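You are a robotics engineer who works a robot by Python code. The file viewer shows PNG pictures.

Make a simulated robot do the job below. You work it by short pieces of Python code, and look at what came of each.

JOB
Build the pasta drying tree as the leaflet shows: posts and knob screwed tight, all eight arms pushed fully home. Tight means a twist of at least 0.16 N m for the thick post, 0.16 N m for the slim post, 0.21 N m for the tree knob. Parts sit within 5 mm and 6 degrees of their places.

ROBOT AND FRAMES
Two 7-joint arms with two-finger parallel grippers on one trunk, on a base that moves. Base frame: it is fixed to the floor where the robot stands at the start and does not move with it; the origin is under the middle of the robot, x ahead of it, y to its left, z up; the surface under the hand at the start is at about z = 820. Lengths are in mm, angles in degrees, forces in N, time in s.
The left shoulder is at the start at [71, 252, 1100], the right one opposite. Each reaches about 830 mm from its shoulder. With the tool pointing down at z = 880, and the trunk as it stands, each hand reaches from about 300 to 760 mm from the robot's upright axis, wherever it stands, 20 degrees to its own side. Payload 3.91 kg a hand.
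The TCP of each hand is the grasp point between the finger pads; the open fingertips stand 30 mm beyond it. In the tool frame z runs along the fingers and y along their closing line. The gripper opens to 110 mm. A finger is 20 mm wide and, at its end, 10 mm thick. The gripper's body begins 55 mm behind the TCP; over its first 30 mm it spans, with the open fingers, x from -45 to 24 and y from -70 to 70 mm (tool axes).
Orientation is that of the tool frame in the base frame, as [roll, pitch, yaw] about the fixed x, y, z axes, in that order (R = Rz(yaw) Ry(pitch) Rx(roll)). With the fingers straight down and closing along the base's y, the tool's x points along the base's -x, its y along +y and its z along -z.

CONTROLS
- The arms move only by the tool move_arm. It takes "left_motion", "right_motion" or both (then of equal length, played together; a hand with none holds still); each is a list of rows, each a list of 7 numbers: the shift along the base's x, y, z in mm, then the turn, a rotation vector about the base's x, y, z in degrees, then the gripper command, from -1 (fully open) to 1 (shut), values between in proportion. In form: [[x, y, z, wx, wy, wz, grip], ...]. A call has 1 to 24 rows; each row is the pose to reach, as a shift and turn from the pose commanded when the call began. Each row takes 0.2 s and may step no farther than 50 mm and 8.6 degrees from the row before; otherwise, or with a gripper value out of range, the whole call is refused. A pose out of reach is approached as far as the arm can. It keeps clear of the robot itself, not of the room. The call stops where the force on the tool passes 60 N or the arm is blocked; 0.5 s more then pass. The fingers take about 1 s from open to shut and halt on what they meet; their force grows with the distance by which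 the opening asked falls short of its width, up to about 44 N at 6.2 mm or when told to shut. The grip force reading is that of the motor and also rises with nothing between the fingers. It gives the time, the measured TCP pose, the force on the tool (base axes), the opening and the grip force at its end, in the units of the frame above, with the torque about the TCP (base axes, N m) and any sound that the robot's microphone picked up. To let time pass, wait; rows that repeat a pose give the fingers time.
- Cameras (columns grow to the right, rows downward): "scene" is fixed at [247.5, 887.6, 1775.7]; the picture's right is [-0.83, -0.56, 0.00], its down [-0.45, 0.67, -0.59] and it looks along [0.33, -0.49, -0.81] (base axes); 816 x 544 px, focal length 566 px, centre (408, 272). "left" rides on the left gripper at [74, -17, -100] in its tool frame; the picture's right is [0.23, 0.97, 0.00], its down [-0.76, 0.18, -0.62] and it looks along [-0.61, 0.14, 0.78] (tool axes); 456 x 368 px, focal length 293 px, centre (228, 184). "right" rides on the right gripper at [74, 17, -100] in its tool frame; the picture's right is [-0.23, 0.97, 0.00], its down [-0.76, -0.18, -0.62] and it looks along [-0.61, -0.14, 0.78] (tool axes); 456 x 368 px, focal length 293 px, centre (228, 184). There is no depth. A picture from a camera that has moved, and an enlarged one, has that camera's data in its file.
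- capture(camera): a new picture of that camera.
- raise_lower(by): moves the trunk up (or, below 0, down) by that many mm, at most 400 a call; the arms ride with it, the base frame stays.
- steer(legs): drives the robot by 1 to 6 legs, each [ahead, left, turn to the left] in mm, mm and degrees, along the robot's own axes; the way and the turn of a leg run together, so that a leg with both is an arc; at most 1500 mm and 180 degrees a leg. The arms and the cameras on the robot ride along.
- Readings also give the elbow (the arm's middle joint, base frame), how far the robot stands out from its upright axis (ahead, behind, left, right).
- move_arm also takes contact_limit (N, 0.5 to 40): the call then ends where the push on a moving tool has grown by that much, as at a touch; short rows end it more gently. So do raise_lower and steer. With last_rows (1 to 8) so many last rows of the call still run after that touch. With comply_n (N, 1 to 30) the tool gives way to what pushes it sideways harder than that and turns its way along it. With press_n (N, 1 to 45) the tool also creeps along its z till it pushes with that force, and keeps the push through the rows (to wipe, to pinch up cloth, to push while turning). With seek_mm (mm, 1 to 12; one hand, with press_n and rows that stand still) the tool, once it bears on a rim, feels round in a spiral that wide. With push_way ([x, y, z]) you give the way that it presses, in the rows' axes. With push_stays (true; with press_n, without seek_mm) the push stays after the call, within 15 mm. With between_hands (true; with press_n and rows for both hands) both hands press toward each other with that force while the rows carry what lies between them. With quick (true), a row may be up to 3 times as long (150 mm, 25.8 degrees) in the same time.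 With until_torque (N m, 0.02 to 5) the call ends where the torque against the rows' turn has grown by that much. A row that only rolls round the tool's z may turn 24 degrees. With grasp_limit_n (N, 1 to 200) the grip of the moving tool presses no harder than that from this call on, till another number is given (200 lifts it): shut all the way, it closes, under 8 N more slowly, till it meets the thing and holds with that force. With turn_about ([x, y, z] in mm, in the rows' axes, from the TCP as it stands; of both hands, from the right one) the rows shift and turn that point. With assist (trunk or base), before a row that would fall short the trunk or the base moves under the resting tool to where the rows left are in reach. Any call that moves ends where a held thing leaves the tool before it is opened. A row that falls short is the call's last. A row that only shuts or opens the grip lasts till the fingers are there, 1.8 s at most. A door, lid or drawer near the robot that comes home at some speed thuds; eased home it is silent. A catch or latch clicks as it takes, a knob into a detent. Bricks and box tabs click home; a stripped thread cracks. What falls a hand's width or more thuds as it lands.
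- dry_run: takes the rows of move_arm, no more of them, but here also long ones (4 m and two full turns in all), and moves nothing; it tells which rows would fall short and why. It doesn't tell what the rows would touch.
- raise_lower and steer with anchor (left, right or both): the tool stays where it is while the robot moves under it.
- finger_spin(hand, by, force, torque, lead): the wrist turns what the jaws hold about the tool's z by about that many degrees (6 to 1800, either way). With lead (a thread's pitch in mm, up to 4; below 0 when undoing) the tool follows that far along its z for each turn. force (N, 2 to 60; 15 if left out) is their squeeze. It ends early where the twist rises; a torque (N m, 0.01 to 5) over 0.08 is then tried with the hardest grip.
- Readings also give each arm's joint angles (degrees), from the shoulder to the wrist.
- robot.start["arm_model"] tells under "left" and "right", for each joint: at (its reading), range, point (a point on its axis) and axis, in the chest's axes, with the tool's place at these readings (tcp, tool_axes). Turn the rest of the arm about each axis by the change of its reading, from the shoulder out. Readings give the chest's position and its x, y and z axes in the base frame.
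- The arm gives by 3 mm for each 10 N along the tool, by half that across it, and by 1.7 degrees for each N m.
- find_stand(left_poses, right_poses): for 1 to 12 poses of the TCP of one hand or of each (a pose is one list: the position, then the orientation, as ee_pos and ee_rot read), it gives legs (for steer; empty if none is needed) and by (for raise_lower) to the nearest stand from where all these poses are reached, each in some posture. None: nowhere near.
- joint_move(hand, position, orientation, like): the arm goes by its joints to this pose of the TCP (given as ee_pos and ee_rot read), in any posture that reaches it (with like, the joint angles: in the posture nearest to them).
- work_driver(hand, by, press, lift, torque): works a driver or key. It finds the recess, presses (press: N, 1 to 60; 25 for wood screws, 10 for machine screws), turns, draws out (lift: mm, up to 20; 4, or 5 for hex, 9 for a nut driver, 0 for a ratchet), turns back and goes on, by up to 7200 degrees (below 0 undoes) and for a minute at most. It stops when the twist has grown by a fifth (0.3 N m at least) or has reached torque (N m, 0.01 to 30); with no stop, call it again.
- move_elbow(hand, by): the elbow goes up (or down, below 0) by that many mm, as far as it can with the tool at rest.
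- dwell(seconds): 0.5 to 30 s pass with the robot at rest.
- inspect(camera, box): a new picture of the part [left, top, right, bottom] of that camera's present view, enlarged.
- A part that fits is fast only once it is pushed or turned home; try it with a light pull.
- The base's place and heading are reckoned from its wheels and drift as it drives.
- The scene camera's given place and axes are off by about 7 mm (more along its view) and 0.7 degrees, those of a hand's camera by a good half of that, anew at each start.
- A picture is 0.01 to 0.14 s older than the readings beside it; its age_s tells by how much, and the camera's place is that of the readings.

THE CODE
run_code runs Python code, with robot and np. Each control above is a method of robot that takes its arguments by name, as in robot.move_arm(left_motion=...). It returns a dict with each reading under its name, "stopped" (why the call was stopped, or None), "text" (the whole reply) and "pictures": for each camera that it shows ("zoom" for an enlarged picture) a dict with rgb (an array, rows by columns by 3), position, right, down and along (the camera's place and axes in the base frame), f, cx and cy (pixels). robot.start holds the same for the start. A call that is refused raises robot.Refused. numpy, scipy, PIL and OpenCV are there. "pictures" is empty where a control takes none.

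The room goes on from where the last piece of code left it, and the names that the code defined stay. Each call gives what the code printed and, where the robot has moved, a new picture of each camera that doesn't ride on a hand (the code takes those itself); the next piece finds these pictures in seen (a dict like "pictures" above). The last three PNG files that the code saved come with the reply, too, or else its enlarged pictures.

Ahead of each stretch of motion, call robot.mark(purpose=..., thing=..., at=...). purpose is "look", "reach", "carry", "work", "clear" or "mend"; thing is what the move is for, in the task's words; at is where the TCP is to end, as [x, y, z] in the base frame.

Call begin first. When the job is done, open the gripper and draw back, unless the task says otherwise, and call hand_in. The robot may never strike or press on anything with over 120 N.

Request:
begin()

```text
The code runs in /workdir/runs/start0.
t: 0.0
left_ee_pos: [400.7, 400.3, 1074.1]
left_ee_rot: [180.0, 0.1, -179.9]
left_ft_force: [0.6, 0.2, 0.3]
left_ft_torque: [0.0, -0.02, 0.01]
left_grip_width: 109.9
left_grasp_force: 0.1
left_joint angles: [13.7, 112.9, 32.3, 114.5, 116.1, -93.5, 35.0]
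left_elbow: [136.0, 552.2, 1233.0]
right_ee_pos: [499.2, -9.2, 1084.8]
right_ee_rot: [-180.0, 0.0, -179.9]
right_ft_force: [0.7, 0.3, -0.3]
right_ft_torque: [-0.08, -0.04, 0.01]
right_grip_width: 110.0
right_grasp_force: 0.0
right_joint angles: [132.2, 10.5, -76.4, 82.4, -79.5, 107.1, -105.1]
right_elbow: [394.3, -284.7, 1178.1]
trunk travel left (down, up): [-365.0, 150.0]
robot x, y, heading: [-0.8, 0.1, -0.1]
stands out: [544.0, 302.0, 631.0, 353.0]
chest position: [53.8, 0.2, 1110.2]
chest axes: [[0.8683, 0.0, -0.496], [0.0, 1.0, 0.0], [0.496, 0.0, 0.8683]]
at 0 s; pictures: scene
```

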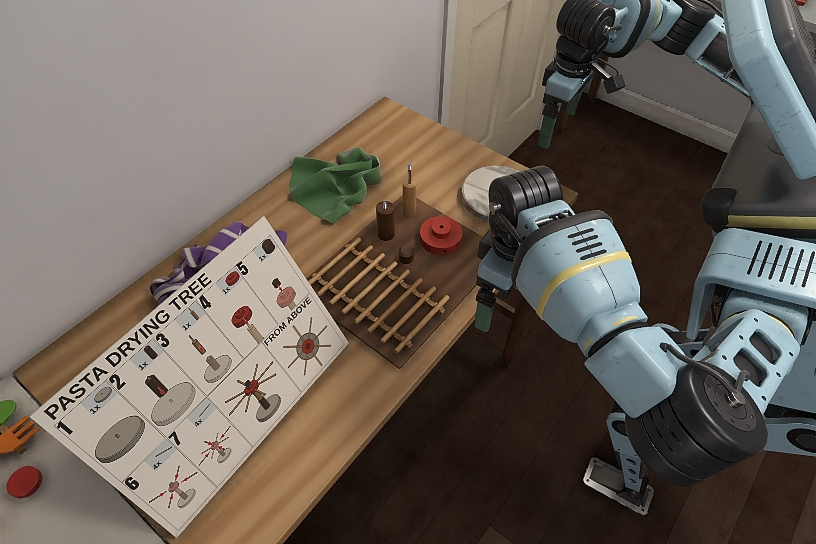

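```python
from PIL import Image
import os
print(os.getcwd())
def sv(p,name,s=1):
    im=Image.fromarray(p['rgb'])
    if s!=1: im=im.resize((int(im.width*s),int(im.height*s)),Image.LANCZOS)
    im.save(name)
def info(p): return {k:(np.round(v,3).tolist() if k!='rgb' else v.shape) for k,v in p.items()}
z1=robot.inspect(camera='scene',box=[20,205,360,544])['pictures']['zoom']; sv(z1,'a.png'); print(info(z1))
z2=robot.inspect(camera='scene',box=[290,140,560,380])['pictures']['zoom']; sv(z2,'b.png'); print(info(z2))
print(robot.start.keys()); print(robot.start['arm_model'])
```

```text
/workdir/runs/start0
{'position': [247.5, 887.6, 1775.7], 'right': [-0.829, -0.56, 0.0], 'down': [-0.451, 0.668, -0.592], 'along': [0.331, -0.49, -0.806], 'f': 908.0, 'cx': 654.7, 'cy': 107.5, 'age_s': 0.026, 'rgb': (544, 816, 3)}
{'position': [247.5, 887.6, 1775.7], 'right': [-0.829, -0.56, 0.0], 'down': [-0.451, 0.668, -0.592], 'along': [0.331, -0.49, -0.806], 'f': 1282.5, 'cx': 369.5, 'cy': 299.2, 'age_s': 0.026, 'rgb': (544, 816, 3)}
dict_keys(['stopped', 'text', 't', 'left_ee_pos', 'left_ee_rot', 'left_ft_force', 'left_ft_torque', 'left_grip_width', 'left_grasp_force', 'left_joint angles', 'left_elbow', 'right_ee_pos', 'right_ee_rot', 'right_ft_force', 'right_ft_torque', 'right_grip_width', 'right_grasp_force', 'right_joint angles', 'right_elbow', 'trunk travel left (down, up)', 'robot x, y, heading', 'stands out', 'chest position', 'chest axes', 'pictures', 'arm_model'])
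{'left': {'at': [13.69, 112.9, 32.26, 114.53, 116.1, -93.54, 35.0], 'range': [[-66.0, 170.0], [-23.0, 147.0], [-147.0, 147.0], [2.0, 144.0], [-164.0, 164.0], [-115.0, 115.0], [-172.0, 172.0]], 'point': [[20.0, 182.0, 0.0], [20.0, 252.0, 0.0], [10.8, 344.0, 37.7], [10.5, 552.3, 146.1], [83.6, 518.7, 210.1], [225.6, 399.4, 306.1], [252.9, 399.4, 258.4]], 'axis': [[0.0, -1.0, 0.0], [0.9716, 0.0, 0.2367], [0.0921, -0.9212, -0.378], [0.703, 0.329, -0.6305], [-0.6798, 0.5714, -0.4597], [-0.497, -0.8199, -0.2842], [-0.4963, -0.0001, 0.8681]], 'slides': [False, False, False, False, False, False, False], 'tcp': [319.9, 399.4, 141.2], 'tool_axes': [[-0.8681, -0.0013, -0.4963], [-0.0012, 1.0, -0.0006], [0.4963, 0.0001, -0.8681]]}, 'right': {'at': [132.23, 10.51, -76.41, 82.41, -79.47, 107.06, -105.05], 'range': [[-66.0, 170.0], [-23.0, 147.0], [-147.0, 147.0], [2.0, 144.0], [-164.0, 164.0], [-115.0, 115.0], [-172.0, 172.0]], 'point': [[20.0, -182.0, 0.0], [20.0, -252.0, 0.0], [92.7, -270.2, 66.0], [261.5, -284.0, 228.7], [290.1, -202.5, 284.3], [304.7, -9.6, 363.2], [332.0, -9.6, 315.5]], 'axis': [[0.0, -1.0, 0.0], [0.6721, 0.0, -0.7405], [0.7281, -0.1823, 0.6608], [-0.685, -0.231, 0.691], [0.0697, 0.9233, 0.3778], [-0.8382, 0.2595, -0.4797], [0.4967, -0.0001, -0.8679]], 'slides': [False, False, False, False, False, False, False], 'tcp': [399.0, -9.6, 198.3], 'tool_axes': [[-0.8679, -0.0002, -0.4967], [-0.0001, 1.0, -0.0002], [0.4967, -0.0001, -0.8679]]}}
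at 0 s; pictures: a.png, b.png
```

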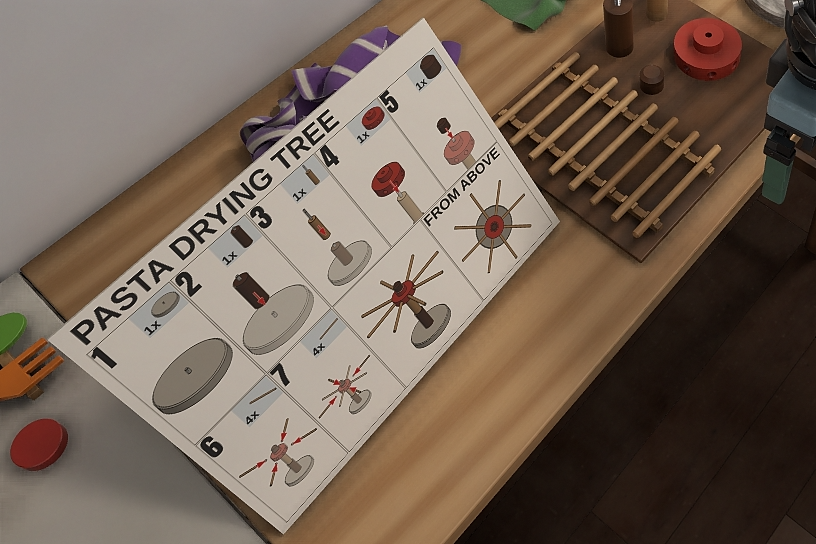

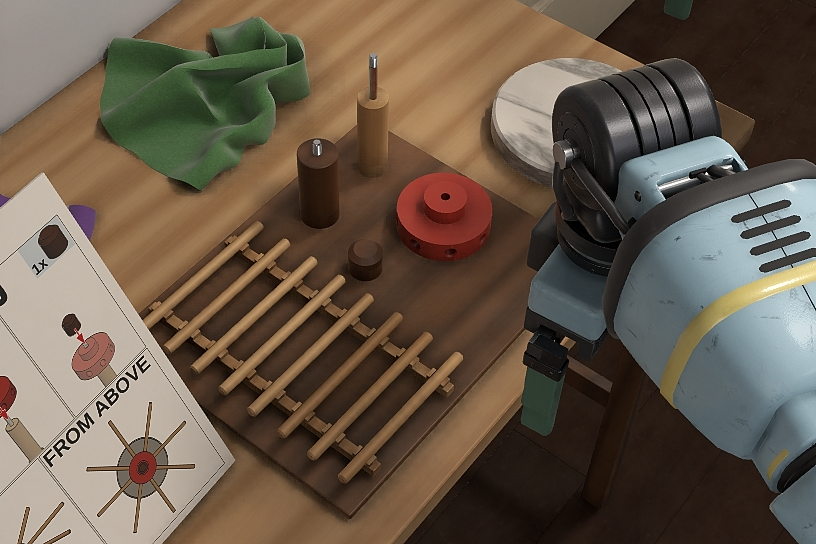

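```python
import cv2
def zoom(cam,box,name=None):
    z=robot.inspect(camera=cam,box=box)['pictures']['zoom']
    if name: sv(z,name)
    return z
def cap(cam,name=None,s=2):
    p=robot.capture(camera=cam)['pictures'][cam]
    if name: sv(p,name,s)
    return p
# mosaic of leaflet
def mosaic(cam,box,S=6,tw=130,th=86):
    l,t,r,b=box
    W,H=int((r-l)*S),int((b-t)*S)
    out=np.zeros((H,W,3),np.uint8)
    base=robot.capture(camera=cam)['pictures'][cam]
    y=t
    while y<b:
        x=l
        while x<r:
            iw,ih=base['rgb'].shape[1],base['rgb'].shape[0]
            x0=min(x,iw-tw);y0=min(y,ih-th)
            z=zoom(cam,[x0,y0,x0+tw,y0+th])
            k=z['f']/base['f']
            # output px U -> base u = l+(U+.5)/S ; zoom u=(u-cx)*k+zcx
            M=np.array([[k/S,0,(l+.5/S-base['cx'])*k+z['cx']-.5],[0,k/S,(t+.5/S-base['cy'])*k+z['cy']-.5]])
            w=cv2.warpAffine(z['rgb'],M,(W,H),flags=cv2.INTER_CUBIC|cv2.WARP_INVERSE_MAP)
            m=cv2.warpAffine(np.ones(z['rgb'].shape[:2],np.uint8)*255,M,(W,H),flags=cv2.INTER_NEAREST|cv2.WARP_INVERSE_MAP)
            m=cv2.erode(m,np.ones((7,7),np.uint8))>0
            out[m]=w[m]
            x+=tw-4
        y+=th-4
    return out
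mo=mosaic('scene',[20,205,360,544])
src=np.float32([[31,414],[264,216],[349,346],[177,537]])
src=(src-[20,205]).astype(np.float32)*6
Hm=cv2.getPerspectiveTransform(src,np.float32([[0,0],[1800,0],[1800,1100],[0,1100]]))
lf=cv2.warpPerspective(mo,Hm,(1800,1100),flags=cv2.INTER_CUBIC)
Image.fromarray(lf).save('a.png')
pl=cap('left','b.png');pr=cap('right','c.png')
print(info(pl),info(pr))
```

```text
{'position': [328.5, 382.0, 1173.3], 'right': [-0.227, 0.974, 0.001], 'down': [0.761, 0.177, 0.624], 'along': [0.608, 0.142, -0.781], 'f': 292.8, 'cx': 228.0, 'cy': 184.0, 'age_s': 0.021, 'rgb': (368, 456, 3)} {'position': [425.6, 7.2, 1185.5], 'right': [0.228, 0.974, -0.001], 'down': [0.762, -0.178, 0.622], 'along': [0.606, -0.143, -0.783], 'f': 292.8, 'cx': 228.0, 'cy': 184.0, 'age_s': 0.025, 'rgb': (368, 456, 3)}
at 0 s; pictures: a.png, b.png, c.png
```

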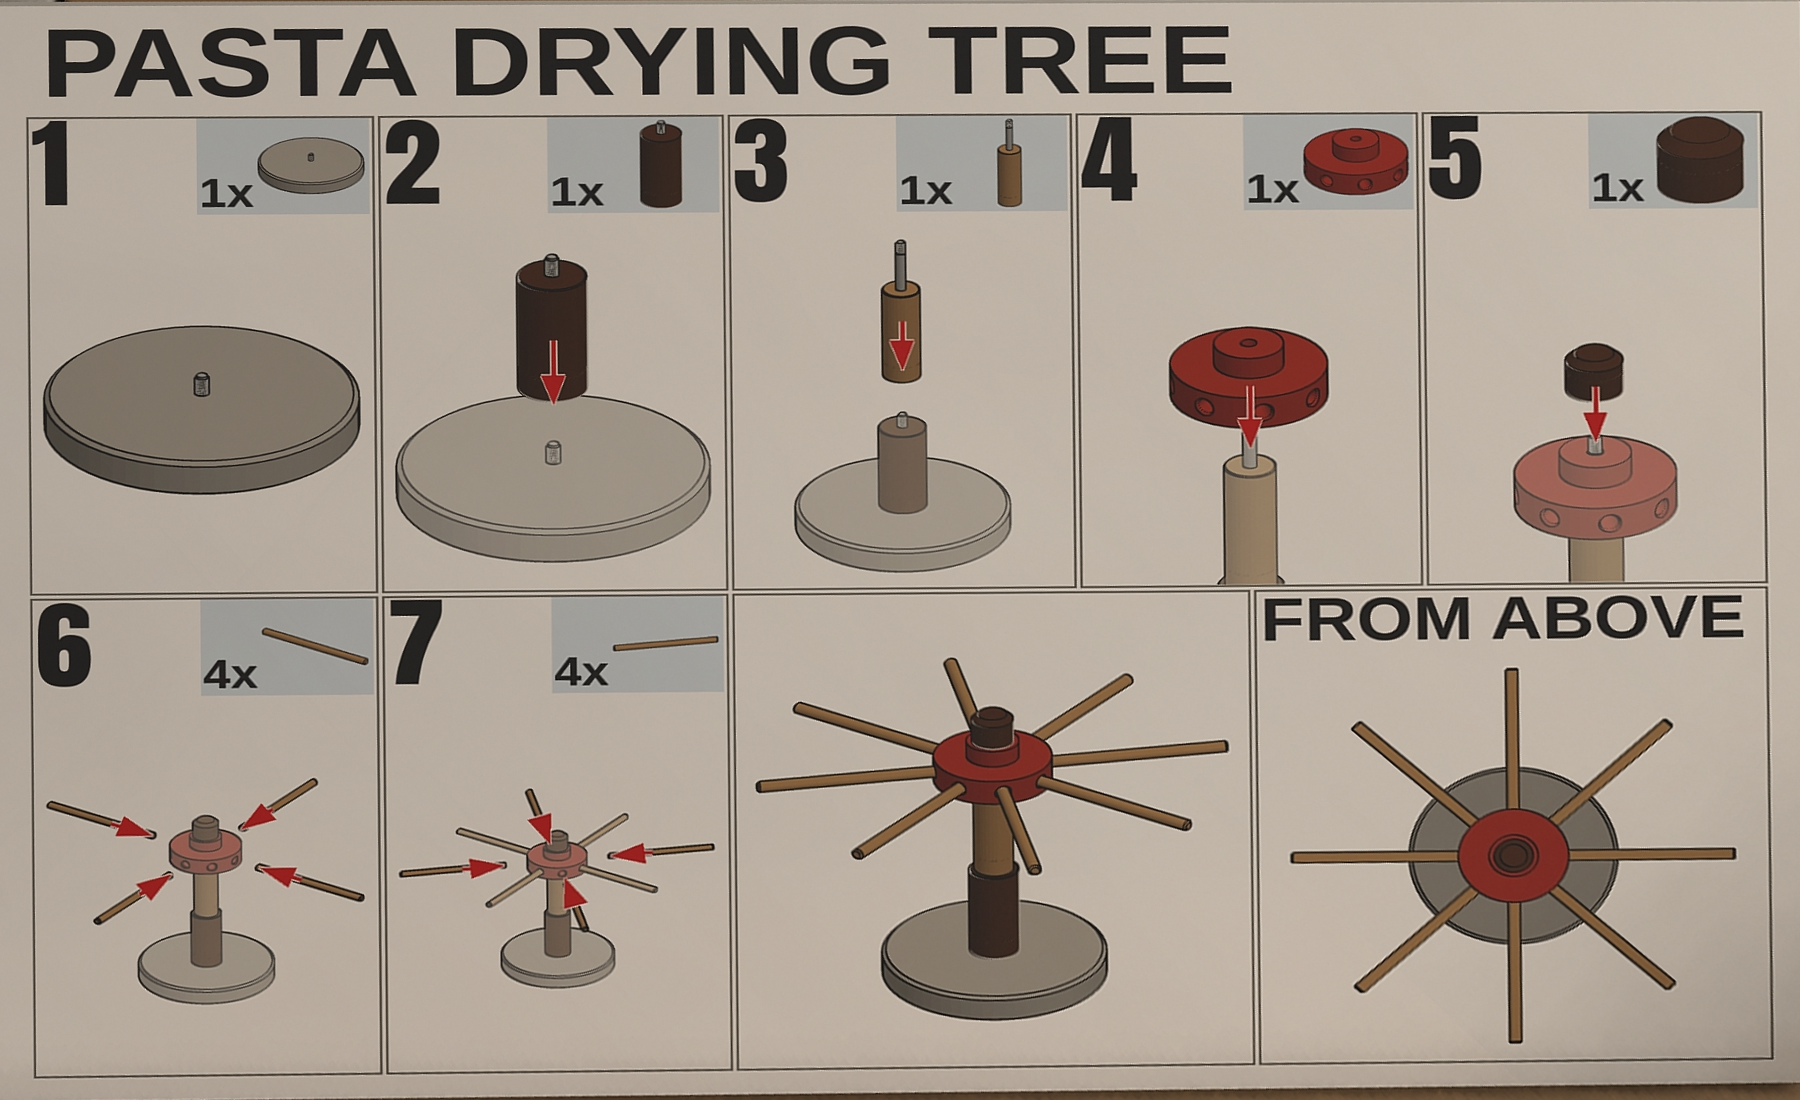

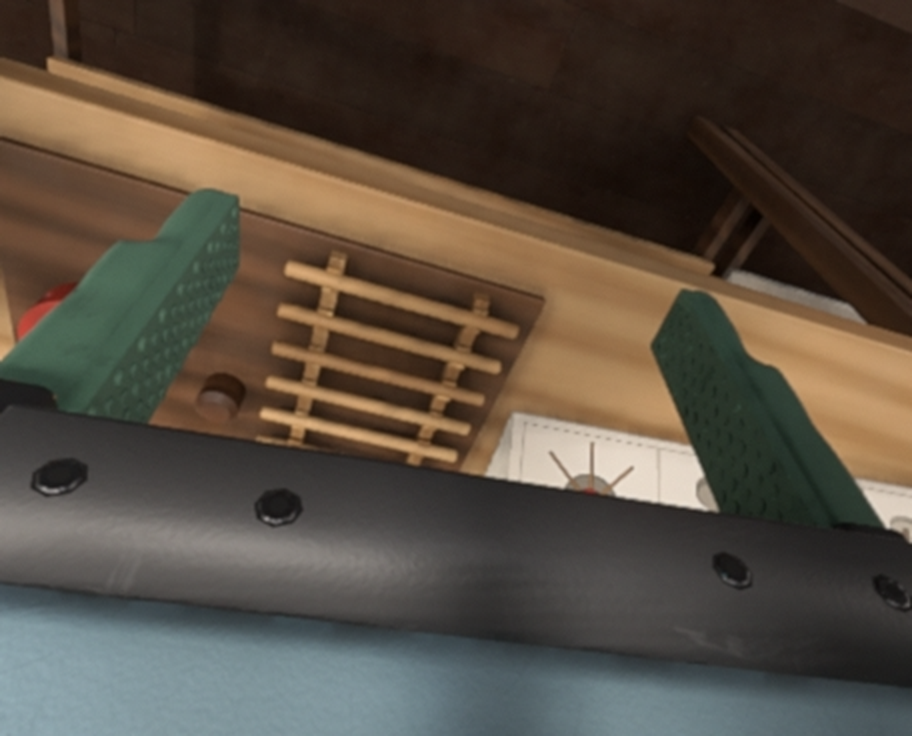

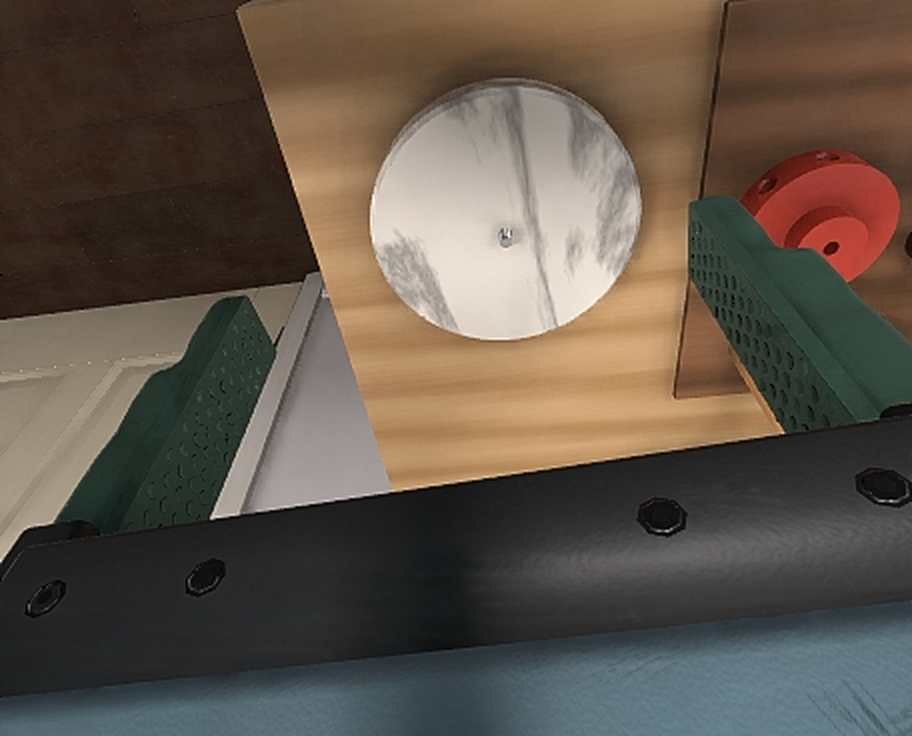

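```python
from scipy.spatial.transform import Rotation as Rot
def ray(p,u,v):
    d=np.array(p['along'])+np.array(p['right'])*(u-p['cx'])/p['f']+np.array(p['down'])*(v-p['cy'])/p['f']
    return np.array(p['position'],float),d/np.linalg.norm(d)
def onz(p,u,v,z):
    o,d=ray(p,u,v); return o+d*(z-o[2])/d[2]
def proj(p,X):
    X=np.array(X,float)-np.array(p['position'])
    zc=X@np.array(p['along'])
    return np.stack([p['cx']+p['f']*(X@np.array(p['right']))/zc,p['cy']+p['f']*(X@np.array(p['down']))/zc],-1)
def tri(*obs):
    A=np.zeros((3,3));b=np.zeros(3);rs=[]
    for p,u,v in obs:
        o,d=ray(p,u,v);M=np.eye(3)-np.outer(d,d);A+=M;b+=M@o;rs.append((o,M))
    X=np.linalg.solve(A,b)
    return X,[float(np.linalg.norm(M@(X-o))) for o,M in rs]
s1=zoom('scene',[345,155,510,265],'a.png');print(info(s1))
r1=zoom('right',[170,25,340,185]);sv(r1,'b.png',2);print(info(r1))
r2=zoom('right',[346,60,456,150]);sv(r2,'c.png',2);print(info(r2))
```

```text
{'position': [247.5, 887.6, 1775.7], 'right': [-0.829, -0.56, 0.0], 'down': [-0.451, 0.668, -0.592], 'along': [0.331, -0.49, -0.806], 'f': 2798.2, 'cx': 311.6, 'cy': 578.6, 'age_s': 0.026, 'rgb': (544, 816, 3)}
{'position': [425.6, 7.2, 1185.5], 'right': [0.228, 0.974, -0.001], 'down': [0.762, -0.178, 0.622], 'along': [0.606, -0.143, -0.783], 'f': 673.5, 'cx': 165.9, 'cy': 365.7, 'age_s': 0.025, 'rgb': (368, 456, 3)}
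{'position': [425.6, 7.2, 1185.5], 'right': [0.228, 0.974, -0.001], 'down': [0.762, -0.178, 0.622], 'along': [0.606, -0.143, -0.783], 'f': 1197.3, 'cx': -476.3, 'cy': 507.0, 'age_s': 0.025, 'rgb': (368, 456, 3)}
at 0 s; pictures: a.png, b.png, c.png
```

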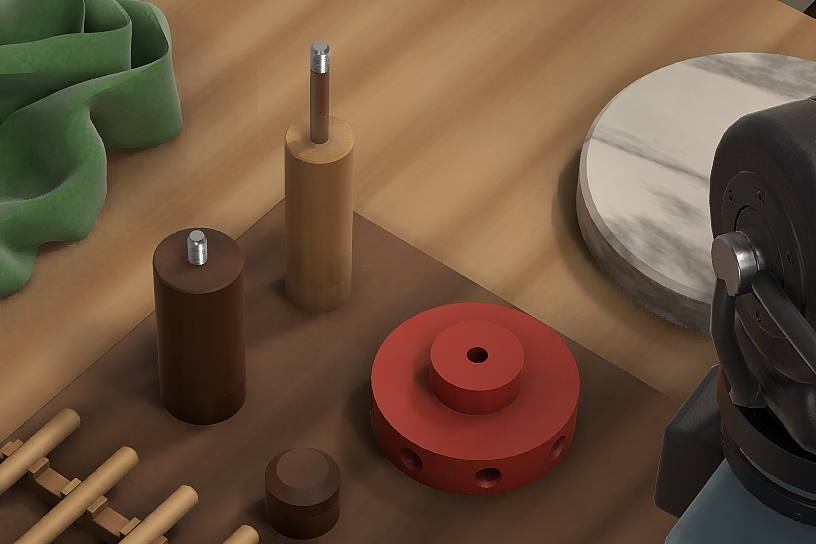

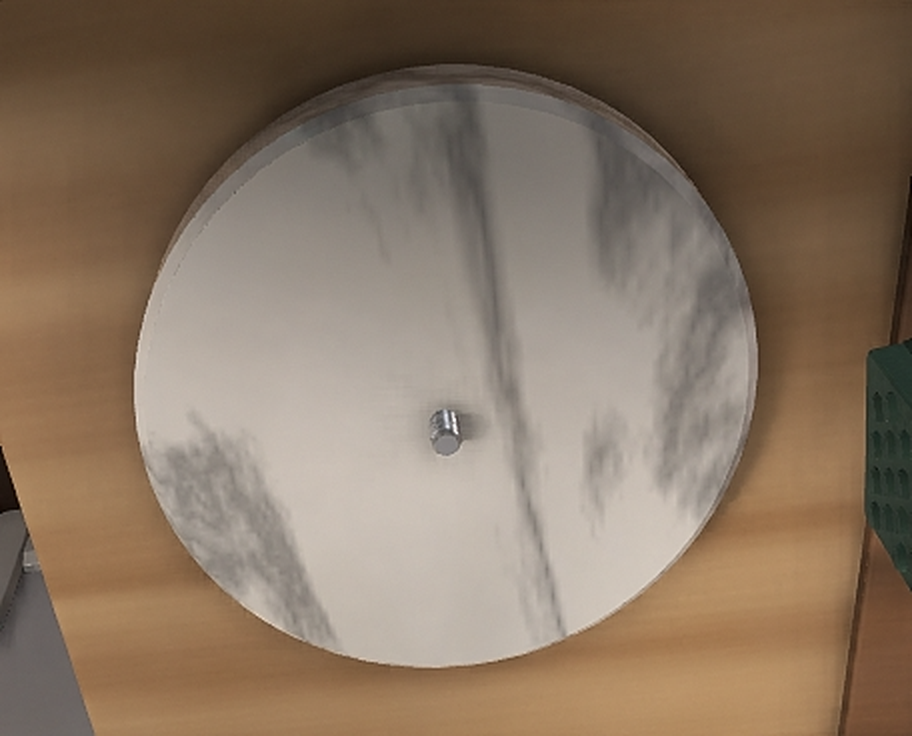

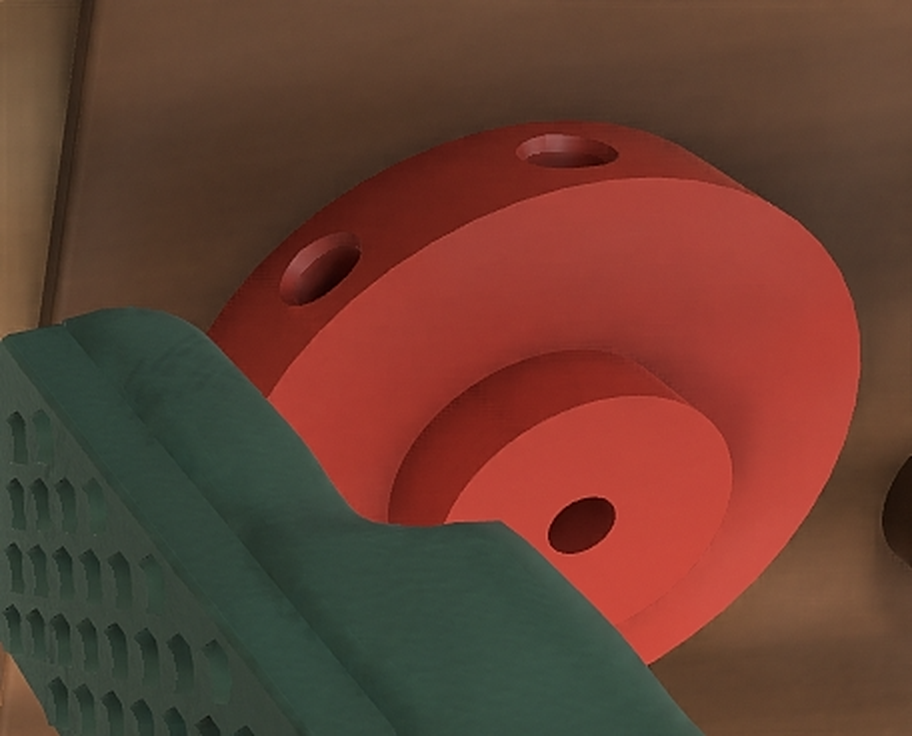

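```python
np.set_printoptions(precision=2,suppress=True,linewidth=150)
print('hub hole',tri((s1,477.5,355),(r2,582/2,525/2)))
sc=cap('scene')
for z in (820,826): 
    print(z,'thick',onz(s1,203,392,z),'slim',onz(s1,319,288,z),'knob',onz(s1,304,509,z),'hub',onz(s1,475,414,z))
print('stud base',[onz(r1,445/2,420/2,z) for z in (838,842)])
print('tray corner',onz(pr,675/2,397/2,826), onz(z2,380,121,826))
print('tray corner2',tri((pl,543/2,298/2),(z2,350,515)))
s2=zoom('scene',[300,230,470,370],'a.png');print(info(s2))
l1=zoom('left',[90,110,280,240]);sv(l1,'b.png',2);print(info(l1))
print(robot.start['text'])
```

```text
hub hole (array([634.26, 191.11, 861.17]), [3.231115015140496, 3.231115015140731])
820 thick [737.85 248.36 820.  ] slim [729.78 167.86 820.  ] knob [663.64 277.66 820.  ] hub [630.73 191.31 820.  ]
826 thick [734.77 252.37 826.  ] slim [726.75 172.38 826.  ] knob [661.02 281.49 826.  ] hub [628.32 195.69 826.  ]
stud base [array([593.86,  -0.29, 838.  ]), array([591.92,  -0.21, 842.  ])]
tray corner [773.92 108.65 826.  ] [755.24 117.05 826.  ]
tray corner2 (array([532.77, 494.52, 811.37]), [0.13144112755210663, 0.13144112755226672])
{'position': [247.5, 887.6, 1775.7], 'right': [-0.829, -0.56, 0.0], 'down': [-0.451, 0.668, -0.592], 'along': [0.331, -0.49, -0.806], 'f': 2198.6, 'cx': 497.4, 'cy': 163.2, 'age_s': 0.026, 'rgb': (544, 816, 3)}
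{'position': [328.5, 382.0, 1173.3], 'right': [-0.227, 0.974, 0.001], 'down': [0.761, 0.177, 0.624], 'along': [0.608, 0.142, -0.781], 'f': 702.8, 'cx': 331.2, 'cy': 205.6, 'age_s': 0.021, 'rgb': (368, 456, 3)}
t: 0.0
left_ee_pos: [400.7, 400.3, 1074.1]
left_ee_rot: [180.0, 0.1, -179.9]
left_ft_force: [0.6, 0.2, 0.3]
left_ft_torque: [0.0, -0.02, 0.01]
left_grip_width: 109.9
left_grasp_force: 0.1
left_joint angles: [13.7, 112.9, 32.3, 114.5, 116.1, -93.5, 35.0]
left_elbow: [136.0, 552.2, 1233.0]
right_ee_pos: [499.2, -9.2, 1084.8]
right_ee_rot: [-180.0, 0.0, -179.9]
right_ft_force: [0.7, 0.3, -0.3]
right_ft_torque: [-0.08, -0.04, 0.01]
right_grip_width: 110.0
right_grasp_force: 0.0
right_joint angles: [132.2, 10.5, -76.4, 82.4, -79.5, 107.1, -105.1]
right_elbow: [394.3, -284.7, 1178.1]
trunk travel left (down, up): [-365.0, 150.0]
robot x, y, heading: [-0.8, 0.1, -0.1]
stands out: [544.0, 302.0, 631.0, 353.0]
chest position: [53.8, 0.2, 1110.2]
chest axes: [[0.8683, 0.0, -0.496], [0.0, 1.0, 0.0], [0.496, 0.0, 0.8683]]
at 0 s; pictures: a.png, b.png
```

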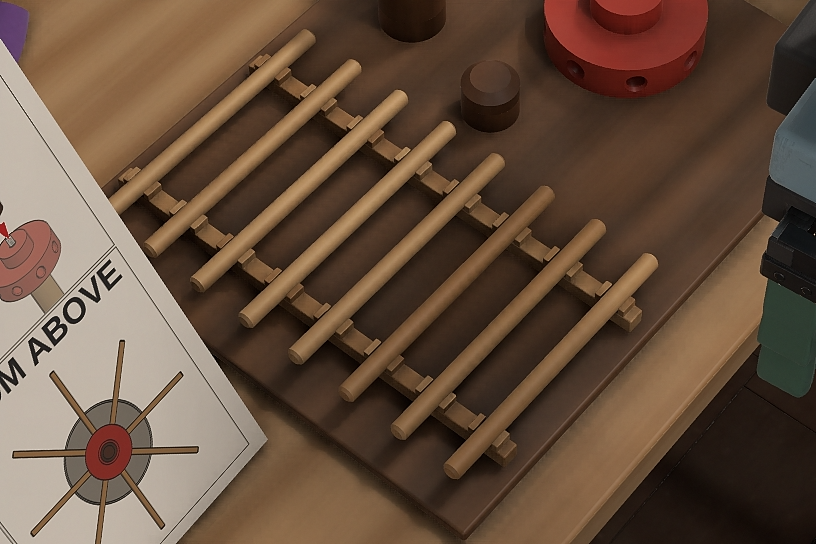

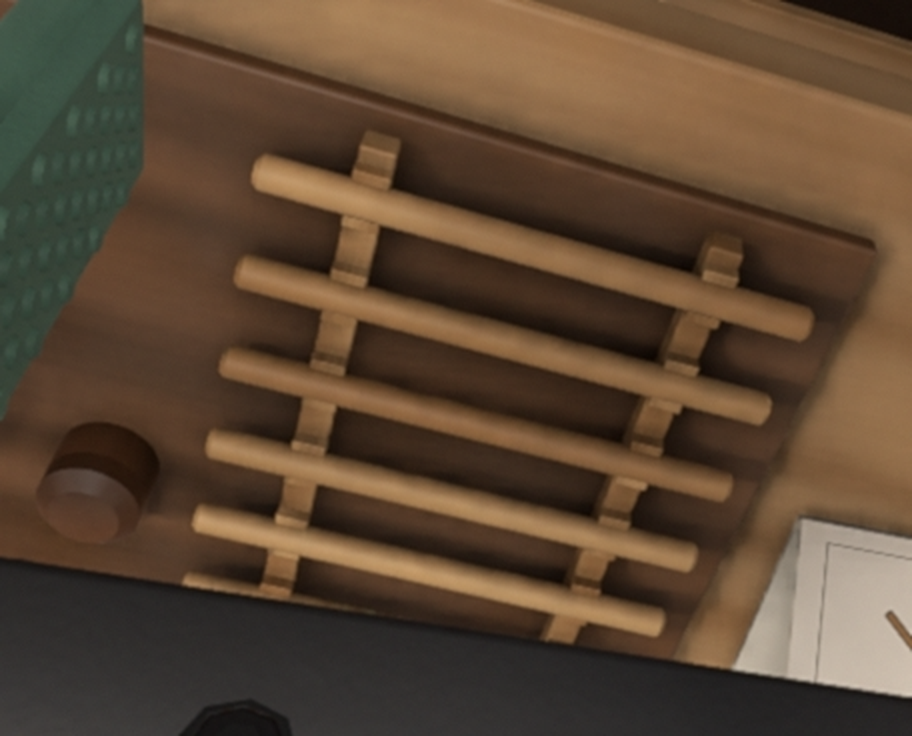

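```python
Ls=[(258,174),(240,273),(225,364),(212,446),(198,520)]
Le=[(806,325),(765,409),(727,486),(692,557),(660,623)]
Ss=[(651,261),(599,226),(548,192),(498,160),(449,128),(401,96),(354,66),(308,36)]
Se=[(452,471),(399,432),(347,394),(295,356),(246,320),(198,285),(151,249)]
for i in range(5):
    a,ea=tri((l1,Ls[i][0]/2,Ls[i][1]/2),(s2,*Ss[i]));b,eb=tri((l1,Le[i][0]/2,Le[i][1]/2),(s2,*Se[i]))
    print(a,b,np.linalg.norm(a-b),ea[0],eb[0])
for i in range(8): print(onz(s2,*Ss[i],838), onz(s2,*Se[min(i,6)],838))
print('knob top',tri((l1,88/2,517/2),(s2,490,77)))
print('leaflet corner',tri((l1,800/2,520/2),(s2,267,441)))
for n,uv in dict(a=(385,97),b=(577,192),c=(14,372),d=(177,537),e=(349,346)).items(): print(n,onz(sc,*uv,818))
print(onz(pr,237/2,8/2,820),onz(pr,388/2,490/2,820))
print([onz(r1,u/2,v/2,836) for u,v in [(134,385),(758,360),(430,667),(450,85)]])
```

```text
[536.96 318.55 830.3 ] [551.11 478.45 832.37] 160.53476560529063 2.292228901610775 1.1644709890632097
[570.63 315.35 830.89] [584.67 475.3  832.28] 160.56859066390774 2.179338681330499 1.0459452974586996
[604.09 312.67 832.04] [618.5  472.09 831.95] 160.0708665193434 2.111291895163139 1.0390291555870792
[637.52 310.12 832.43] [653.09 468.84 831.35] 159.49422955280122 2.2064960309167003 0.8343739041094865
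[671.64 306.63 831.81] [686.56 465.69 831.73] 159.7548680520712 2.2830969350925066 1.1204411351162573
[532.69 325.07 838.  ] [548.2  481.55 838.  ]
[566.47 321.6  838.  ] [581.65 478.46 838.  ]
[600.23 318.3  838.  ] [615.17 475.47 838.  ]
[633.59 315.71 838.  ] [649.49 472.41 838.  ]
[667.22 312.77 838.  ] [682.66 469.37 838.  ]
[701.14 309.46 838.  ] [715.79 466.45 838.  ]
[734.53 306.91 838.  ] [749.64 462.69 838.  ]
[768.16 303.99 838.  ] [749.64 462.69 838.  ]
knob top (array([666.45, 274.66, 844.62]), [1.2186990117447452, 1.2186990117447505])
leaflet corner (array([644.28, 506.65, 811.78]), [1.942700768983535, 1.9427007689835802])
a [1022.6  -147.89  818.  ]
b [ 443.01 -108.67  818.  ]
c [1118.54  906.32  818.  ]
d [652.45 933.01 818.  ]
e [636.11 514.4  818.  ]
[ 441.83 -117.53  820.  ] [ 838.71 -156.92  820.  ]
[array([565.07, -81.84, 836.  ]), array([596.87,  85.62, 836.  ]), array([677.62, -20.11, 836.  ]), array([509.62,  16.23, 836.  ])]
at 0 s; pictures: none, as the robot has not moved
```

```python
def hgt(p,xy,u,v):
    zs=np.arange(780,1200,.1);P=np.c_[np.full_like(zs,xy[0]),np.full_like(zs,xy[1]),zs]
    d=np.linalg.norm(proj(p,P)-[u,v],axis=1);return round(zs[d.argmin()],1),round(d.min(),1)
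def scale(p,X): return p['f']/((np.array(X)-p['position'])@np.array(p['along']))
tk=onz(s1,203,392,820);print(hgt(s1,tk,198,261),hgt(s1,tk,197,235),91/scale(s1,[*tk[:2],905]),19/scale(s1,[*tk[:2],915]))
sl=onz(s1,319,288,820);print(hgt(s1,sl,319.5,140),hgt(s1,sl,320,46),70/scale(s1,[*sl[:2],910]))
hb=onz(s1,475,414,820);print(hgt(s1,hb,475.5,381),hgt(s1,hb,477.5,355),209/scale(s1,[*hb[:2],845]),94/scale(s1,[*hb[:2],860]),22/scale(s1,[*hb[:2],860]))
kn=onz(s1,304,509,820);print(hgt(s1,kn,303,467),76/scale(s1,[*kn[:2],840]))
print('leg',onz(sc,510,362,0),'foot',onz(sc,585,480,20),onz(sc,645,514,20),onz(sc,595,458,20))
print('leaflet top',[onz(sc,264,216,z) for z in (1000,1050,1100)])
D=[180,0,180]
print(robot.find_stand(left_poses=[[780,370,852,180,0,-95],[544,385,852,180,0,-95],[738,248,890]+D,[730,168,890]+D,[594,0,1120]+D,[710,0,1040,180,0,0],[680,-85,1040,180,0,-45],[594,-115,1040,180,0,90],[480,0,1040]+D],right_poses=[[594,0,900,0,-90,-135]]))
zoom('scene',[480,280,816,544],'a.png')
print(Rot.from_euler('xyz',[0,-90,-135],degrees=True).as_matrix())
```

```text
(np.float64(905.4), np.float64(1.6)) (np.float64(921.2), np.float64(1.8)) 38.301220819928666 7.942209783479973
(np.float64(914.5), np.float64(0.3)) (np.float64(968.9), np.float64(0.5)) 30.28169896748225
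(np.float64(842.4), np.float64(1.7)) (np.float64(859.7), np.float64(1.6)) 91.01815543134714 40.530104435954186 9.485769123308426
(np.float64(849.0), np.float64(0.6)) 32.35360775621161
leg [464.48 -68.39   0.  ] foot [ 86.37 167.97  20.  ] [-98.82 160.27  20.  ] [87.76 88.5  20.  ]
leaflet top [array([ 856.19,  458.39, 1000.  ]), array([ 816.95,  486.05, 1050.  ]), array([ 777.72,  513.72, 1100.  ])]
{'stopped': None, 'text': 'legs: [[150.0, -75.0, 0.0], [0.0, 0.0, -15.0]]\nby: -100.0', 'legs': [[150.0, -75.0, 0.0], [0.0, 0.0, -15.0]], 'by': -100.0, 'pictures': {}}
[[-0.    0.71  0.71]
 [-0.   -0.71  0.71]
 [ 1.    0.    0.  ]]
at 0 s; pictures: scene, a.png
```

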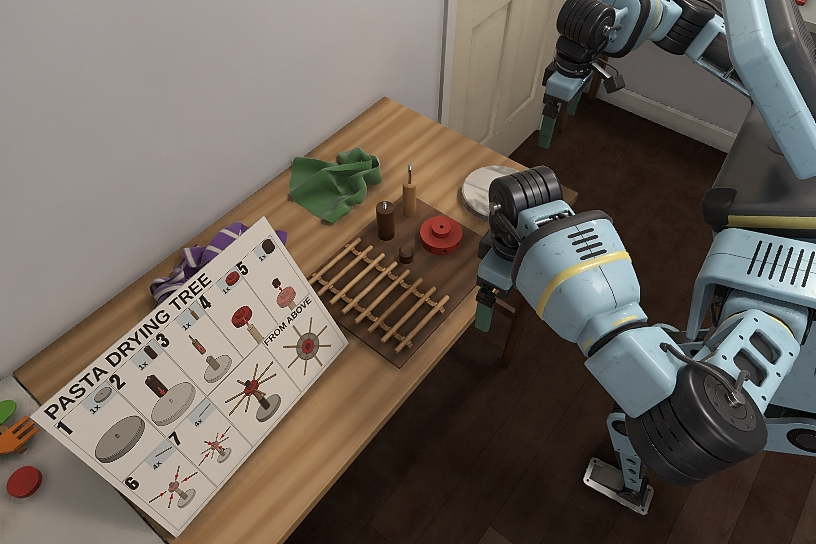

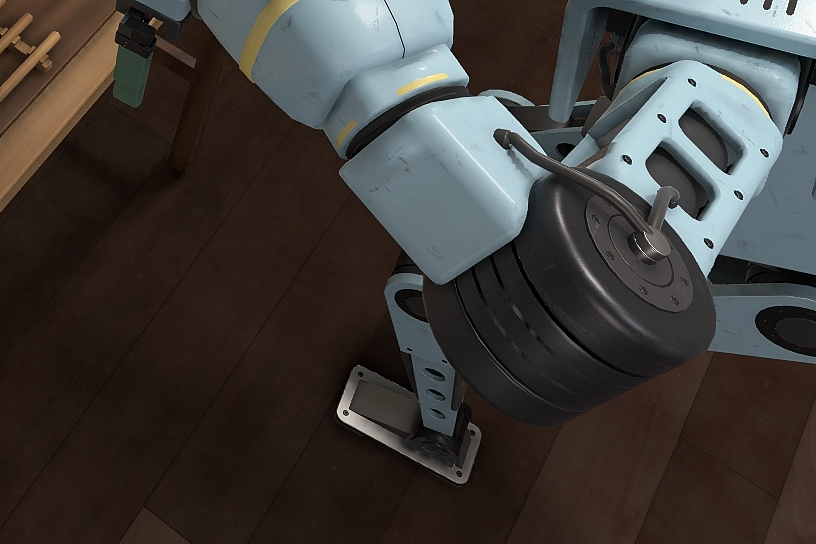

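```python
from scipy.optimize import least_squares
AM=robot.start['arm_model']
def RE(e): return Rot.from_euler('xyz',e,degrees=True).as_matrix()
def RV(v): return Rot.from_rotvec(np.array(v,float),degrees=True).as_matrix()
def rod(a,t):
    K=np.array([[0,-a[2],a[1]],[a[2],0,-a[0]],[-a[1],a[0],0]]);return np.eye(3)+np.sin(t)*K+(1-np.cos(t))*K@K
AMn={h:{k:np.array(v,float) for k,v in AM[h].items()} for h in AM}
def fk(h,q):
    m=AMn[h];R=np.eye(3);t=np.zeros(3);pts=[]
    for i in range(7):
        a=m['axis'][i]/np.linalg.norm(m['axis'][i]);p=m['point'][i]
        pts.append(R@p+t)
        Ri=rod(a,np.radians(q[i]-m['at'][i]));t=t+R@(p-Ri@p);R=R@Ri
    return R@m['tcp']+t,R@m['tool_axes'].T,np.array(pts)
def chest(dx,dy,hd,dz=0):
    Rz=RE([0,0,hd]);return Rz@np.array([53.8,0,1110.2+dz])+[dx,dy,0],Rz@np.array(robot.start['chest axes']).T
def ik(h,P,R,ch,q0,marg=6):
    c,C=ch;Pc=C.T@(np.array(P)-c);Rc=C.T@R;m=AMn[h]
    lo=m['range'][:,0]+marg;hi=m['range'][:,1]-marg
    q0=np.clip(q0,lo+.1,hi-.1)
    def f(q):
        p,r,_=fk(h,q);return np.r_[p-Pc,3*Rot.from_matrix(r@Rc.T).as_rotvec(degrees=True),.01*(q-q0)]
    s=least_squares(f,q0,bounds=(lo,hi),max_nfev=60)
    return s.x,np.linalg.norm(s.fun[:6]),fk(h,s.x)[2]@C.T+c
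def DN(y): return RE([180,0,y])
T0=np.array([594,0])
import time
for st in [(130,0,0),(160,0,0),(160,50,-10)]:
    ch=chest(*st);print(st);t0=time.time()
    for n,P,y in [('thick',[738,248,900],180),('slim',[730,168,910],180),('arm8',[778,358,855],85),('arm1',[542,378,855],85),('top',[594,0,1120],180),('stud',[594,0,920],180)]+[('h%d'%a,[594+120*np.cos(np.radians(a)),120*np.sin(np.radians(a)),1045],a) for a in np.arange(-12.5,310,45)]:
        q0=AMn['left']['at'].copy();q0[6]=35+y-180;q0[0]=60;q0[1]=70;q0[3]=70
        q,e,pts=ik('left',P,DN(y),ch,q0);print(' ',n,np.round(q),round(e,1),np.round(pts[3]))
    print(time.time()-t0)
```

```text
(130, 0, 0)
  thick [  97.   30.  -53.   77.   64. -109.   36.] 0.0 [ 484.  400. 1002.]
  slim [ 100.   23.  -58.   78.   66. -109.   46.] 0.0 [ 505.  360. 1011.]
  arm8 [  93.   30.  -40.   58.   51. -104.  -82.] 0.0 [478. 401. 987.]
  arm1 [  53.   61.  -19.  121.   70. -109.  -57.] 0.0 [294. 538. 955.]
  top [ 136.   10.  -74.   85.  106. -109.   81.] 0.0 [ 518.  279. 1202.]
  stud [ 103.   11.  -69.   98.   76. -109.   82.] 0.0 [ 523.  286. 1017.]
  h-12 [ 125.   -3.  -70.   55.   82. -109. -135.] 0.0 [ 530.  204. 1139.]
  h32 [ 124.   14.  -73.   75.   89. -109.  -86.] 0.0 [ 529.  305. 1135.]
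  h77 [ 124.   28.  -72.   99.   97. -109.  -30.] 0.0 [ 506.  385. 1131.]
  h122 [ 123.   29.  -69.  117.  104. -109.   33.] 0.0 [ 504.  390. 1128.]
  h167 [ 123.   15.  -67.  118.  104. -109.   94.] 0.0 [ 529.  311. 1128.]
  h212 [ 123.   -0.  -70.  102.   98. -109.  136.] 0.0 [ 533.  223. 1131.]
  h257 [ 124.   -9.  -71.   77.   90. -109.  165.] 0.0 [ 524.  171. 1135.]
  h302 [ 160.  -17. -135.   58.  158.  -74.  166.] 17.3 [ 453.  134. 1285.]
0.6462831497192383
(160, 0, 0)
  thick [  96.   35.  -54.   87.   68. -109.   42.] 0.0 [ 500.  423. 1000.]
  slim [ 100.   27.  -60.   87.   70. -109.   52.] 0.0 [ 526.  381. 1010.]
  arm8 [  88.   34.  -38.   70.   53. -108.  -78.] 0.0 [486. 424. 970.]
  arm1 [  45.   65.  -13.  127.   72. -107.  -54.] 0.0 [299. 550. 964.]
  top [ 136.   11.  -73.   92.  107. -109.   87.] 0.0 [ 548.  285. 1201.]
  stud [ 103.   12.  -71.  104.   78. -109.   88.] 0.0 [ 552.  291. 1016.]
  h-12 [ 124.    0.  -71.   66.   86. -109. -127.] 0.0 [ 562.  226. 1137.]
  h32 [ 124.   17.  -73.   83.   92. -109.  -80.] 0.0 [ 556.  321. 1134.]
  h77 [ 124.   30.  -71.  106.   99. -109.  -24.] 0.0 [ 532.  394. 1130.]
  h122 [ 123.   29.  -67.  123.  106. -109.   39.] 0.0 [ 534.  390. 1127.]
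  h167 [ 122.   13.  -66.  123.  106. -109.  100.] 0.0 [ 560.  303. 1127.]
  h212 [ 123.   -1.  -69.  106.   99. -109.  142.] 0.0 [ 562.  217. 1130.]
  h257 [143.  -6. -92.  84. 114. -89. 166.] 0.0 [ 532.  189. 1230.]
  h302 [ 163.  -17. -134.   64.  158.  -73.  166.] 24.1 [ 472.  134. 1299.]
0.6524136066436768
(160, 50, -10)
  thick [  91.   46.  -52.   98.   72. -109.   53.] 0.0 [537. 464. 999.]
  slim [  98.   37.  -58.   97.   74. -109.   62.] 0.0 [ 568.  414. 1008.]
  arm8 [  78.   47.  -33.   85.   59. -109.  -66.] 0.0 [507. 479. 960.]
  arm1 [  16.   68.   12.  137.   74. -104.  -44.] 0.0 [330. 592. 980.]
  top [ 136.   15.  -73.   95.  108. -109.   95.] 0.0 [ 592.  289. 1201.]
  stud [ 103.   16.  -70.  107.   78. -109.   96.] 0.0 [ 597.  294. 1016.]
  h-12 [ 124.    8.  -72.   72.   88. -109. -118.] 0.0 [ 604.  246. 1136.]
  h32 [ 124.   24.  -73.   90.   94. -109.  -70.] 0.0 [ 602.  340. 1133.]
  h77 [ 124.   36.  -70.  112.  102. -109.  -14.] 0.0 [ 585.  405. 1129.]
  h122 [ 122.   32.  -66.  126.  108. -109.   51.] 0.0 [ 592.  383. 1126.]
  h167 [ 122.   14.  -66.  124.  106. -109.  110.] 0.0 [ 607.  284. 1127.]
  h212 [ 123.    1.  -69.  106.   99. -109.  149.] 0.0 [ 597.  207. 1130.]
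  h257 [ 155.   -4. -107.   84.  128.  -78.  166.] 0.0 [ 536.  186. 1282.]
  h302 [ 162.  -14. -137.   63.  158.  -75.  166.] 40.9 [ 503.  145. 1298.]
0.5497462749481201
at 0 s; pictures: none, as the robot has not moved
```

```python
def SIDE(az,el=0,up=True):
    z=np.array([np.cos(np.radians(az))*np.cos(np.radians(el)),np.sin(np.radians(az))*np.cos(np.radians(el)),-np.sin(np.radians(el))])
    x=np.array([0,0,1.])*(1 if up else -1);x=x-z*(x@z);x/=np.linalg.norm(x)
    return np.c_[x,np.cross(z,x),z]
for st in [(130,0,0,110),(130,-50,0,110)]:
    ch=chest(*st);print(st)
    for n,P,y in [('thick',[738,248,900],180),('arm8',[778,358,855],85),('arm1',[542,378,855],85),('top',[594,0,1120],180),('stud',[594,0,920],180)]+[('h%d'%a,[594+120*np.cos(np.radians(a)),120*np.sin(np.radians(a)),1045],a) for a in np.arange(-50,280,45)]:
        q0=AMn['left']['at'].copy();q0[6]=35+y-180;q0[0]=60;q0[1]=70;q0[3]=70
        q,e,pts=ik('left',P,DN(y),ch,q0);print(' ',n,np.round(q),round(e,1),np.round(pts[3]))
    for az in (30,45,60,75,90):
      for up in (True,False):
        for q0 in ([40,20,0,90,0,0,-90],[40,20,0,90,0,0,90]):
            q,e,pts=ik('right',[594,0,895 if up else 945],SIDE(az,0,up),ch,np.array(q0,float));print('  R',az,up,np.round(q),round(e,1),np.round(pts[3]),np.round(pts[5]))
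```

```text
(130, 0, 0, 110)
  thick [  84.   27.  -47.   73.   52. -101.   30.] 0.0 [ 463.  382. 1048.]
  arm8 [ 86.  26. -41.  48.  47. -91. -87.] 0.0 [ 470.  380. 1059.]
  arm1 [ 42.  56. -22. 114.  57. -97. -63.] 0.0 [ 269.  521. 1025.]
  top [ 118.   11.  -71.   95.   90. -109.   84.] 0.0 [ 534.  286. 1210.]
  stud [  84.    8.  -64.   95.   54. -109.   72.] 0.0 [ 479.  274. 1027.]
  h-50 [ 107.  -11.  -62.   61.   63. -108. -166.] 0.0 [ 517.  162. 1151.]
  h-5 [ 106.   -1.  -61.   63.   63. -109. -129.] 0.0 [ 528.  220. 1148.]
  h40 [ 106.   17.  -65.   84.   73. -109.  -78.] 0.0 [ 521.  321. 1143.]
  h85 [ 104.   30.  -66.  108.   81. -109.  -21.] 0.0 [ 496.  392. 1139.]
  h130 [ 104.   28.  -69.  124.   86. -109.   42.] 0.0 [ 499.  384. 1137.]
  h175 [ 105.   13.  -73.  122.   85. -109.  101.] 0.0 [ 524.  299. 1137.]
  h220 [ 106.   -1.  -74.  103.   80. -109.  140.] 0.0 [ 526.  216. 1140.]
  h265 [ 106.  -10.  -69.   78.   71. -109.  166.] 3.9 [ 517.  167. 1143.]
  R 30 True [  24.   10.  -38.  109.  -45.  -13. -132.] 0.0 [ 191. -290.  878.] [429. -95. 895.]
  R 30 True [ 15.  -5. -24. 109.  41. -12. 129.] 0.0 [ 143. -209.  884.] [429. -95. 895.]
  R 30 False [ 13. -13. -21. 118.  33. -23. -49.] 0.0 [ 134. -168.  894.] [429. -95. 945.]
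  R 30 False [ 30.  15. -44. 118. -37. -25.  46.] 0.0 [ 224. -316.  883.] [429. -95. 945.]
  R 45 True [  36.   24.  -48.  108.  -33.   -7. -127.] 0.0 [ 255. -366.  901.] [ 460. -134.  895.]
  R 45 True [ 26.  12. -33. 108.  60. -13. 129.] 0.0 [ 204. -307.  881.] [ 460. -134.  895.]
  R 45 False [ 22.   3. -24. 116.  50. -27. -47.] 0.0 [ 186. -258.  877.] [ 460. -134.  945.]
  R 45 False [ 42.  28. -52. 116. -24. -16.  50.] 0.0 [ 284. -387.  916.] [ 460. -134.  945.]
  R 60 True [  48.   32.  -57.  104.  -33.    6. -115.] 0.0 [ 309. -405.  934.] [ 499. -164.  895.]
  R 60 True [ 26.   3. -17. 104.  81. -43. 103.] 0.0 [ 205. -258.  876.] [ 499. -165.  895.]
  R 60 False [ 29.   9. -23. 112.  74. -38. -60.] 0.0 [ 226. -293.  880.] [ 499. -165.  945.]
  R 60 False [ 56.  36. -63. 112. -23.  -3.  63.] 0.0 [ 339. -428.  962.] [ 499. -165.  945.]
  R 75 True [  54.   32.  -57.   96.  -42.   25. -102.] 0.0 [ 336. -405.  946.] [ 545. -183.  895.]
  R 75 True [ 32.   1. -13.  96.  87. -62. 100.] 0.0 [ 244. -251.  879.] [ 545. -183.  895.]
  R 75 False [ 35.   6. -17. 105.  86. -58. -69.] 0.0 [ 257. -276.  882.] [ 545. -183.  945.]
  R 75 False [ 61.  37. -63. 105. -40.  18.  84.] 0.0 [ 361. -430.  977.] [ 545. -183.  945.]
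  R 90 True [ 58.  28. -55.  86. -45.  46. -98.] 0.0 [ 363. -386.  950.] [ 594. -190.  895.]
  R 90 True [ 40.  -1. -10.  86.  90. -80.  97.] 0.0 [ 290. -242.  888.] [ 594. -190.  895.]
  R 90 False [ 42.   3. -14.  95.  92. -76. -74.] 0.0 [ 299. -262.  891.] [ 594. -190.  945.]
  R 90 False [ 62.  32. -56.  95. -46.  42.  89.] 0.0 [ 374. -405.  969.] [ 594. -190.  945.]
(130, -50, 0, 110)
  thick [  82.   30.  -41.   72.   50. -102.   24.] 0.0 [ 450.  350. 1044.]
  arm8 [ 88.  28. -39.  41.  47. -89. -94.] 0.0 [ 471.  341. 1071.]
  arm1 [ 38.  61. -18. 110.  60. -93. -69.] 0.0 [ 254.  488. 1046.]
  top [ 118.   19.  -70.  101.   92. -109.   82.] 0.0 [ 525.  283. 1209.]
  stud [  83.   16.  -63.  101.   57. -109.   70.] 0.0 [ 471.  270. 1026.]
  h-50 [ 106.   -2.  -65.   71.   68. -109. -164.] 0.0 [ 527.  166. 1146.]
  h-5 [ 106.    8.  -62.   71.   68. -109. -128.] 0.0 [ 528.  220. 1146.]
  h40 [ 105.   24.  -64.   88.   75. -109.  -81.] 0.0 [ 509.  312. 1142.]
  h85 [ 102.   37.  -64.  111.   82. -109.  -26.] 0.0 [ 473.  382. 1139.]
  h130 [ 102.   37.  -66.  128.   87. -109.   37.] 0.0 [ 473.  381. 1137.]
  h175 [ 105.   22.  -71.  128.   87. -109.   98.] 0.0 [ 512.  301. 1137.]
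  h220 [ 106.    7.  -73.  111.   82. -109.  141.] 0.0 [ 527.  215. 1139.]
  h265 [ 106.   -1.  -70.   87.   75. -109.  166.] 8.6 [ 526.  168. 1140.]
  R 30 True [  24.    2.  -40.  104.  -50.  -13. -133.] 0.0 [ 193. -293.  876.] [429. -95. 895.]
  R 30 True [ 15. -12. -26. 104.  37. -10. 126.] 0.0 [ 146. -218.  892.] [429. -95. 895.]
  R 30 False [ 14. -17. -26. 112.  24. -19. -45.] 0.0 [ 140. -192.  901.] [429. -95. 945.]
  R 30 False [ 31.   7. -47. 112. -42. -26.  44.] 0.0 [ 228. -319.  878.] [429. -95. 945.]
  R 45 True [  38.   16.  -51.  104.  -34.  -10. -130.] 0.0 [ 265. -374.  890.] [ 460. -134.  895.]
  R 45 True [ 25.   3. -33. 104.  53. -15. 128.] 0.0 [ 202. -302.  876.] [ 460. -134.  895.]
  R 45 False [ 22.  -5. -27. 112.  44. -28. -49.] 0.0 [ 185. -259.  879.] [ 460. -134.  945.]
  R 45 False [ 44.  20. -55. 112. -26. -20.  47.] 0.0 [ 295. -392.  902.] [ 460. -134.  945.]
  R 60 True [  51.   25.  -61.  101.  -31.    1. -119.] 0.0 [ 327. -419.  924.] [ 499. -164.  895.]
  R 60 True [ 27.  -1. -23. 101.  77. -38. 104.] 0.0 [ 215. -283.  877.] [ 499. -165.  895.]
  R 60 False [ 31.   4. -28. 109.  67. -35. -57.] 0.0 [ 235. -310.  878.] [ 499. -165.  945.]
  R 60 False [ 58.  29. -66. 109. -20.  -7.  58.] 0.0 [ 357. -439.  948.] [ 499. -165.  945.]
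  R 75 True [  58.   26.  -63.   94.  -41.   20. -103.] 0.0 [ 359. -425.  943.] [ 545. -183.  895.]
  R 75 True [ 33.  -4. -17.  94.  82. -59. 100.] 0.0 [ 249. -272.  881.] [ 545. -183.  895.]
  R 75 False [ 36.   1. -21. 102.  80. -55. -69.] 0.0 [ 264. -296.  882.] [ 545. -183.  945.]
  R 75 False [ 67.  31. -70. 102. -34.  11.  79.] 0.0 [ 391. -449.  978.] [ 545. -183.  945.]
  R 90 True [ 61.  23. -59.  84. -46.  42. -98.] 0.0 [ 380. -406.  948.] [ 594. -190.  895.]
  R 90 True [ 41.  -6. -12.  84.  85. -77.  96.] 0.0 [ 294. -261.  892.] [ 594. -190.  895.]
  R 90 False [ 43.  -2. -17.  92.  87. -73. -74.] 0.0 [ 304. -282.  893.] [ 594. -190.  945.]
  R 90 False [ 66.  26. -62.  92. -46.  36.  90.] 0.0 [ 396. -425.  968.] [ 594. -190.  945.]
at 0 s; pictures: none, as the robot has not moved
```

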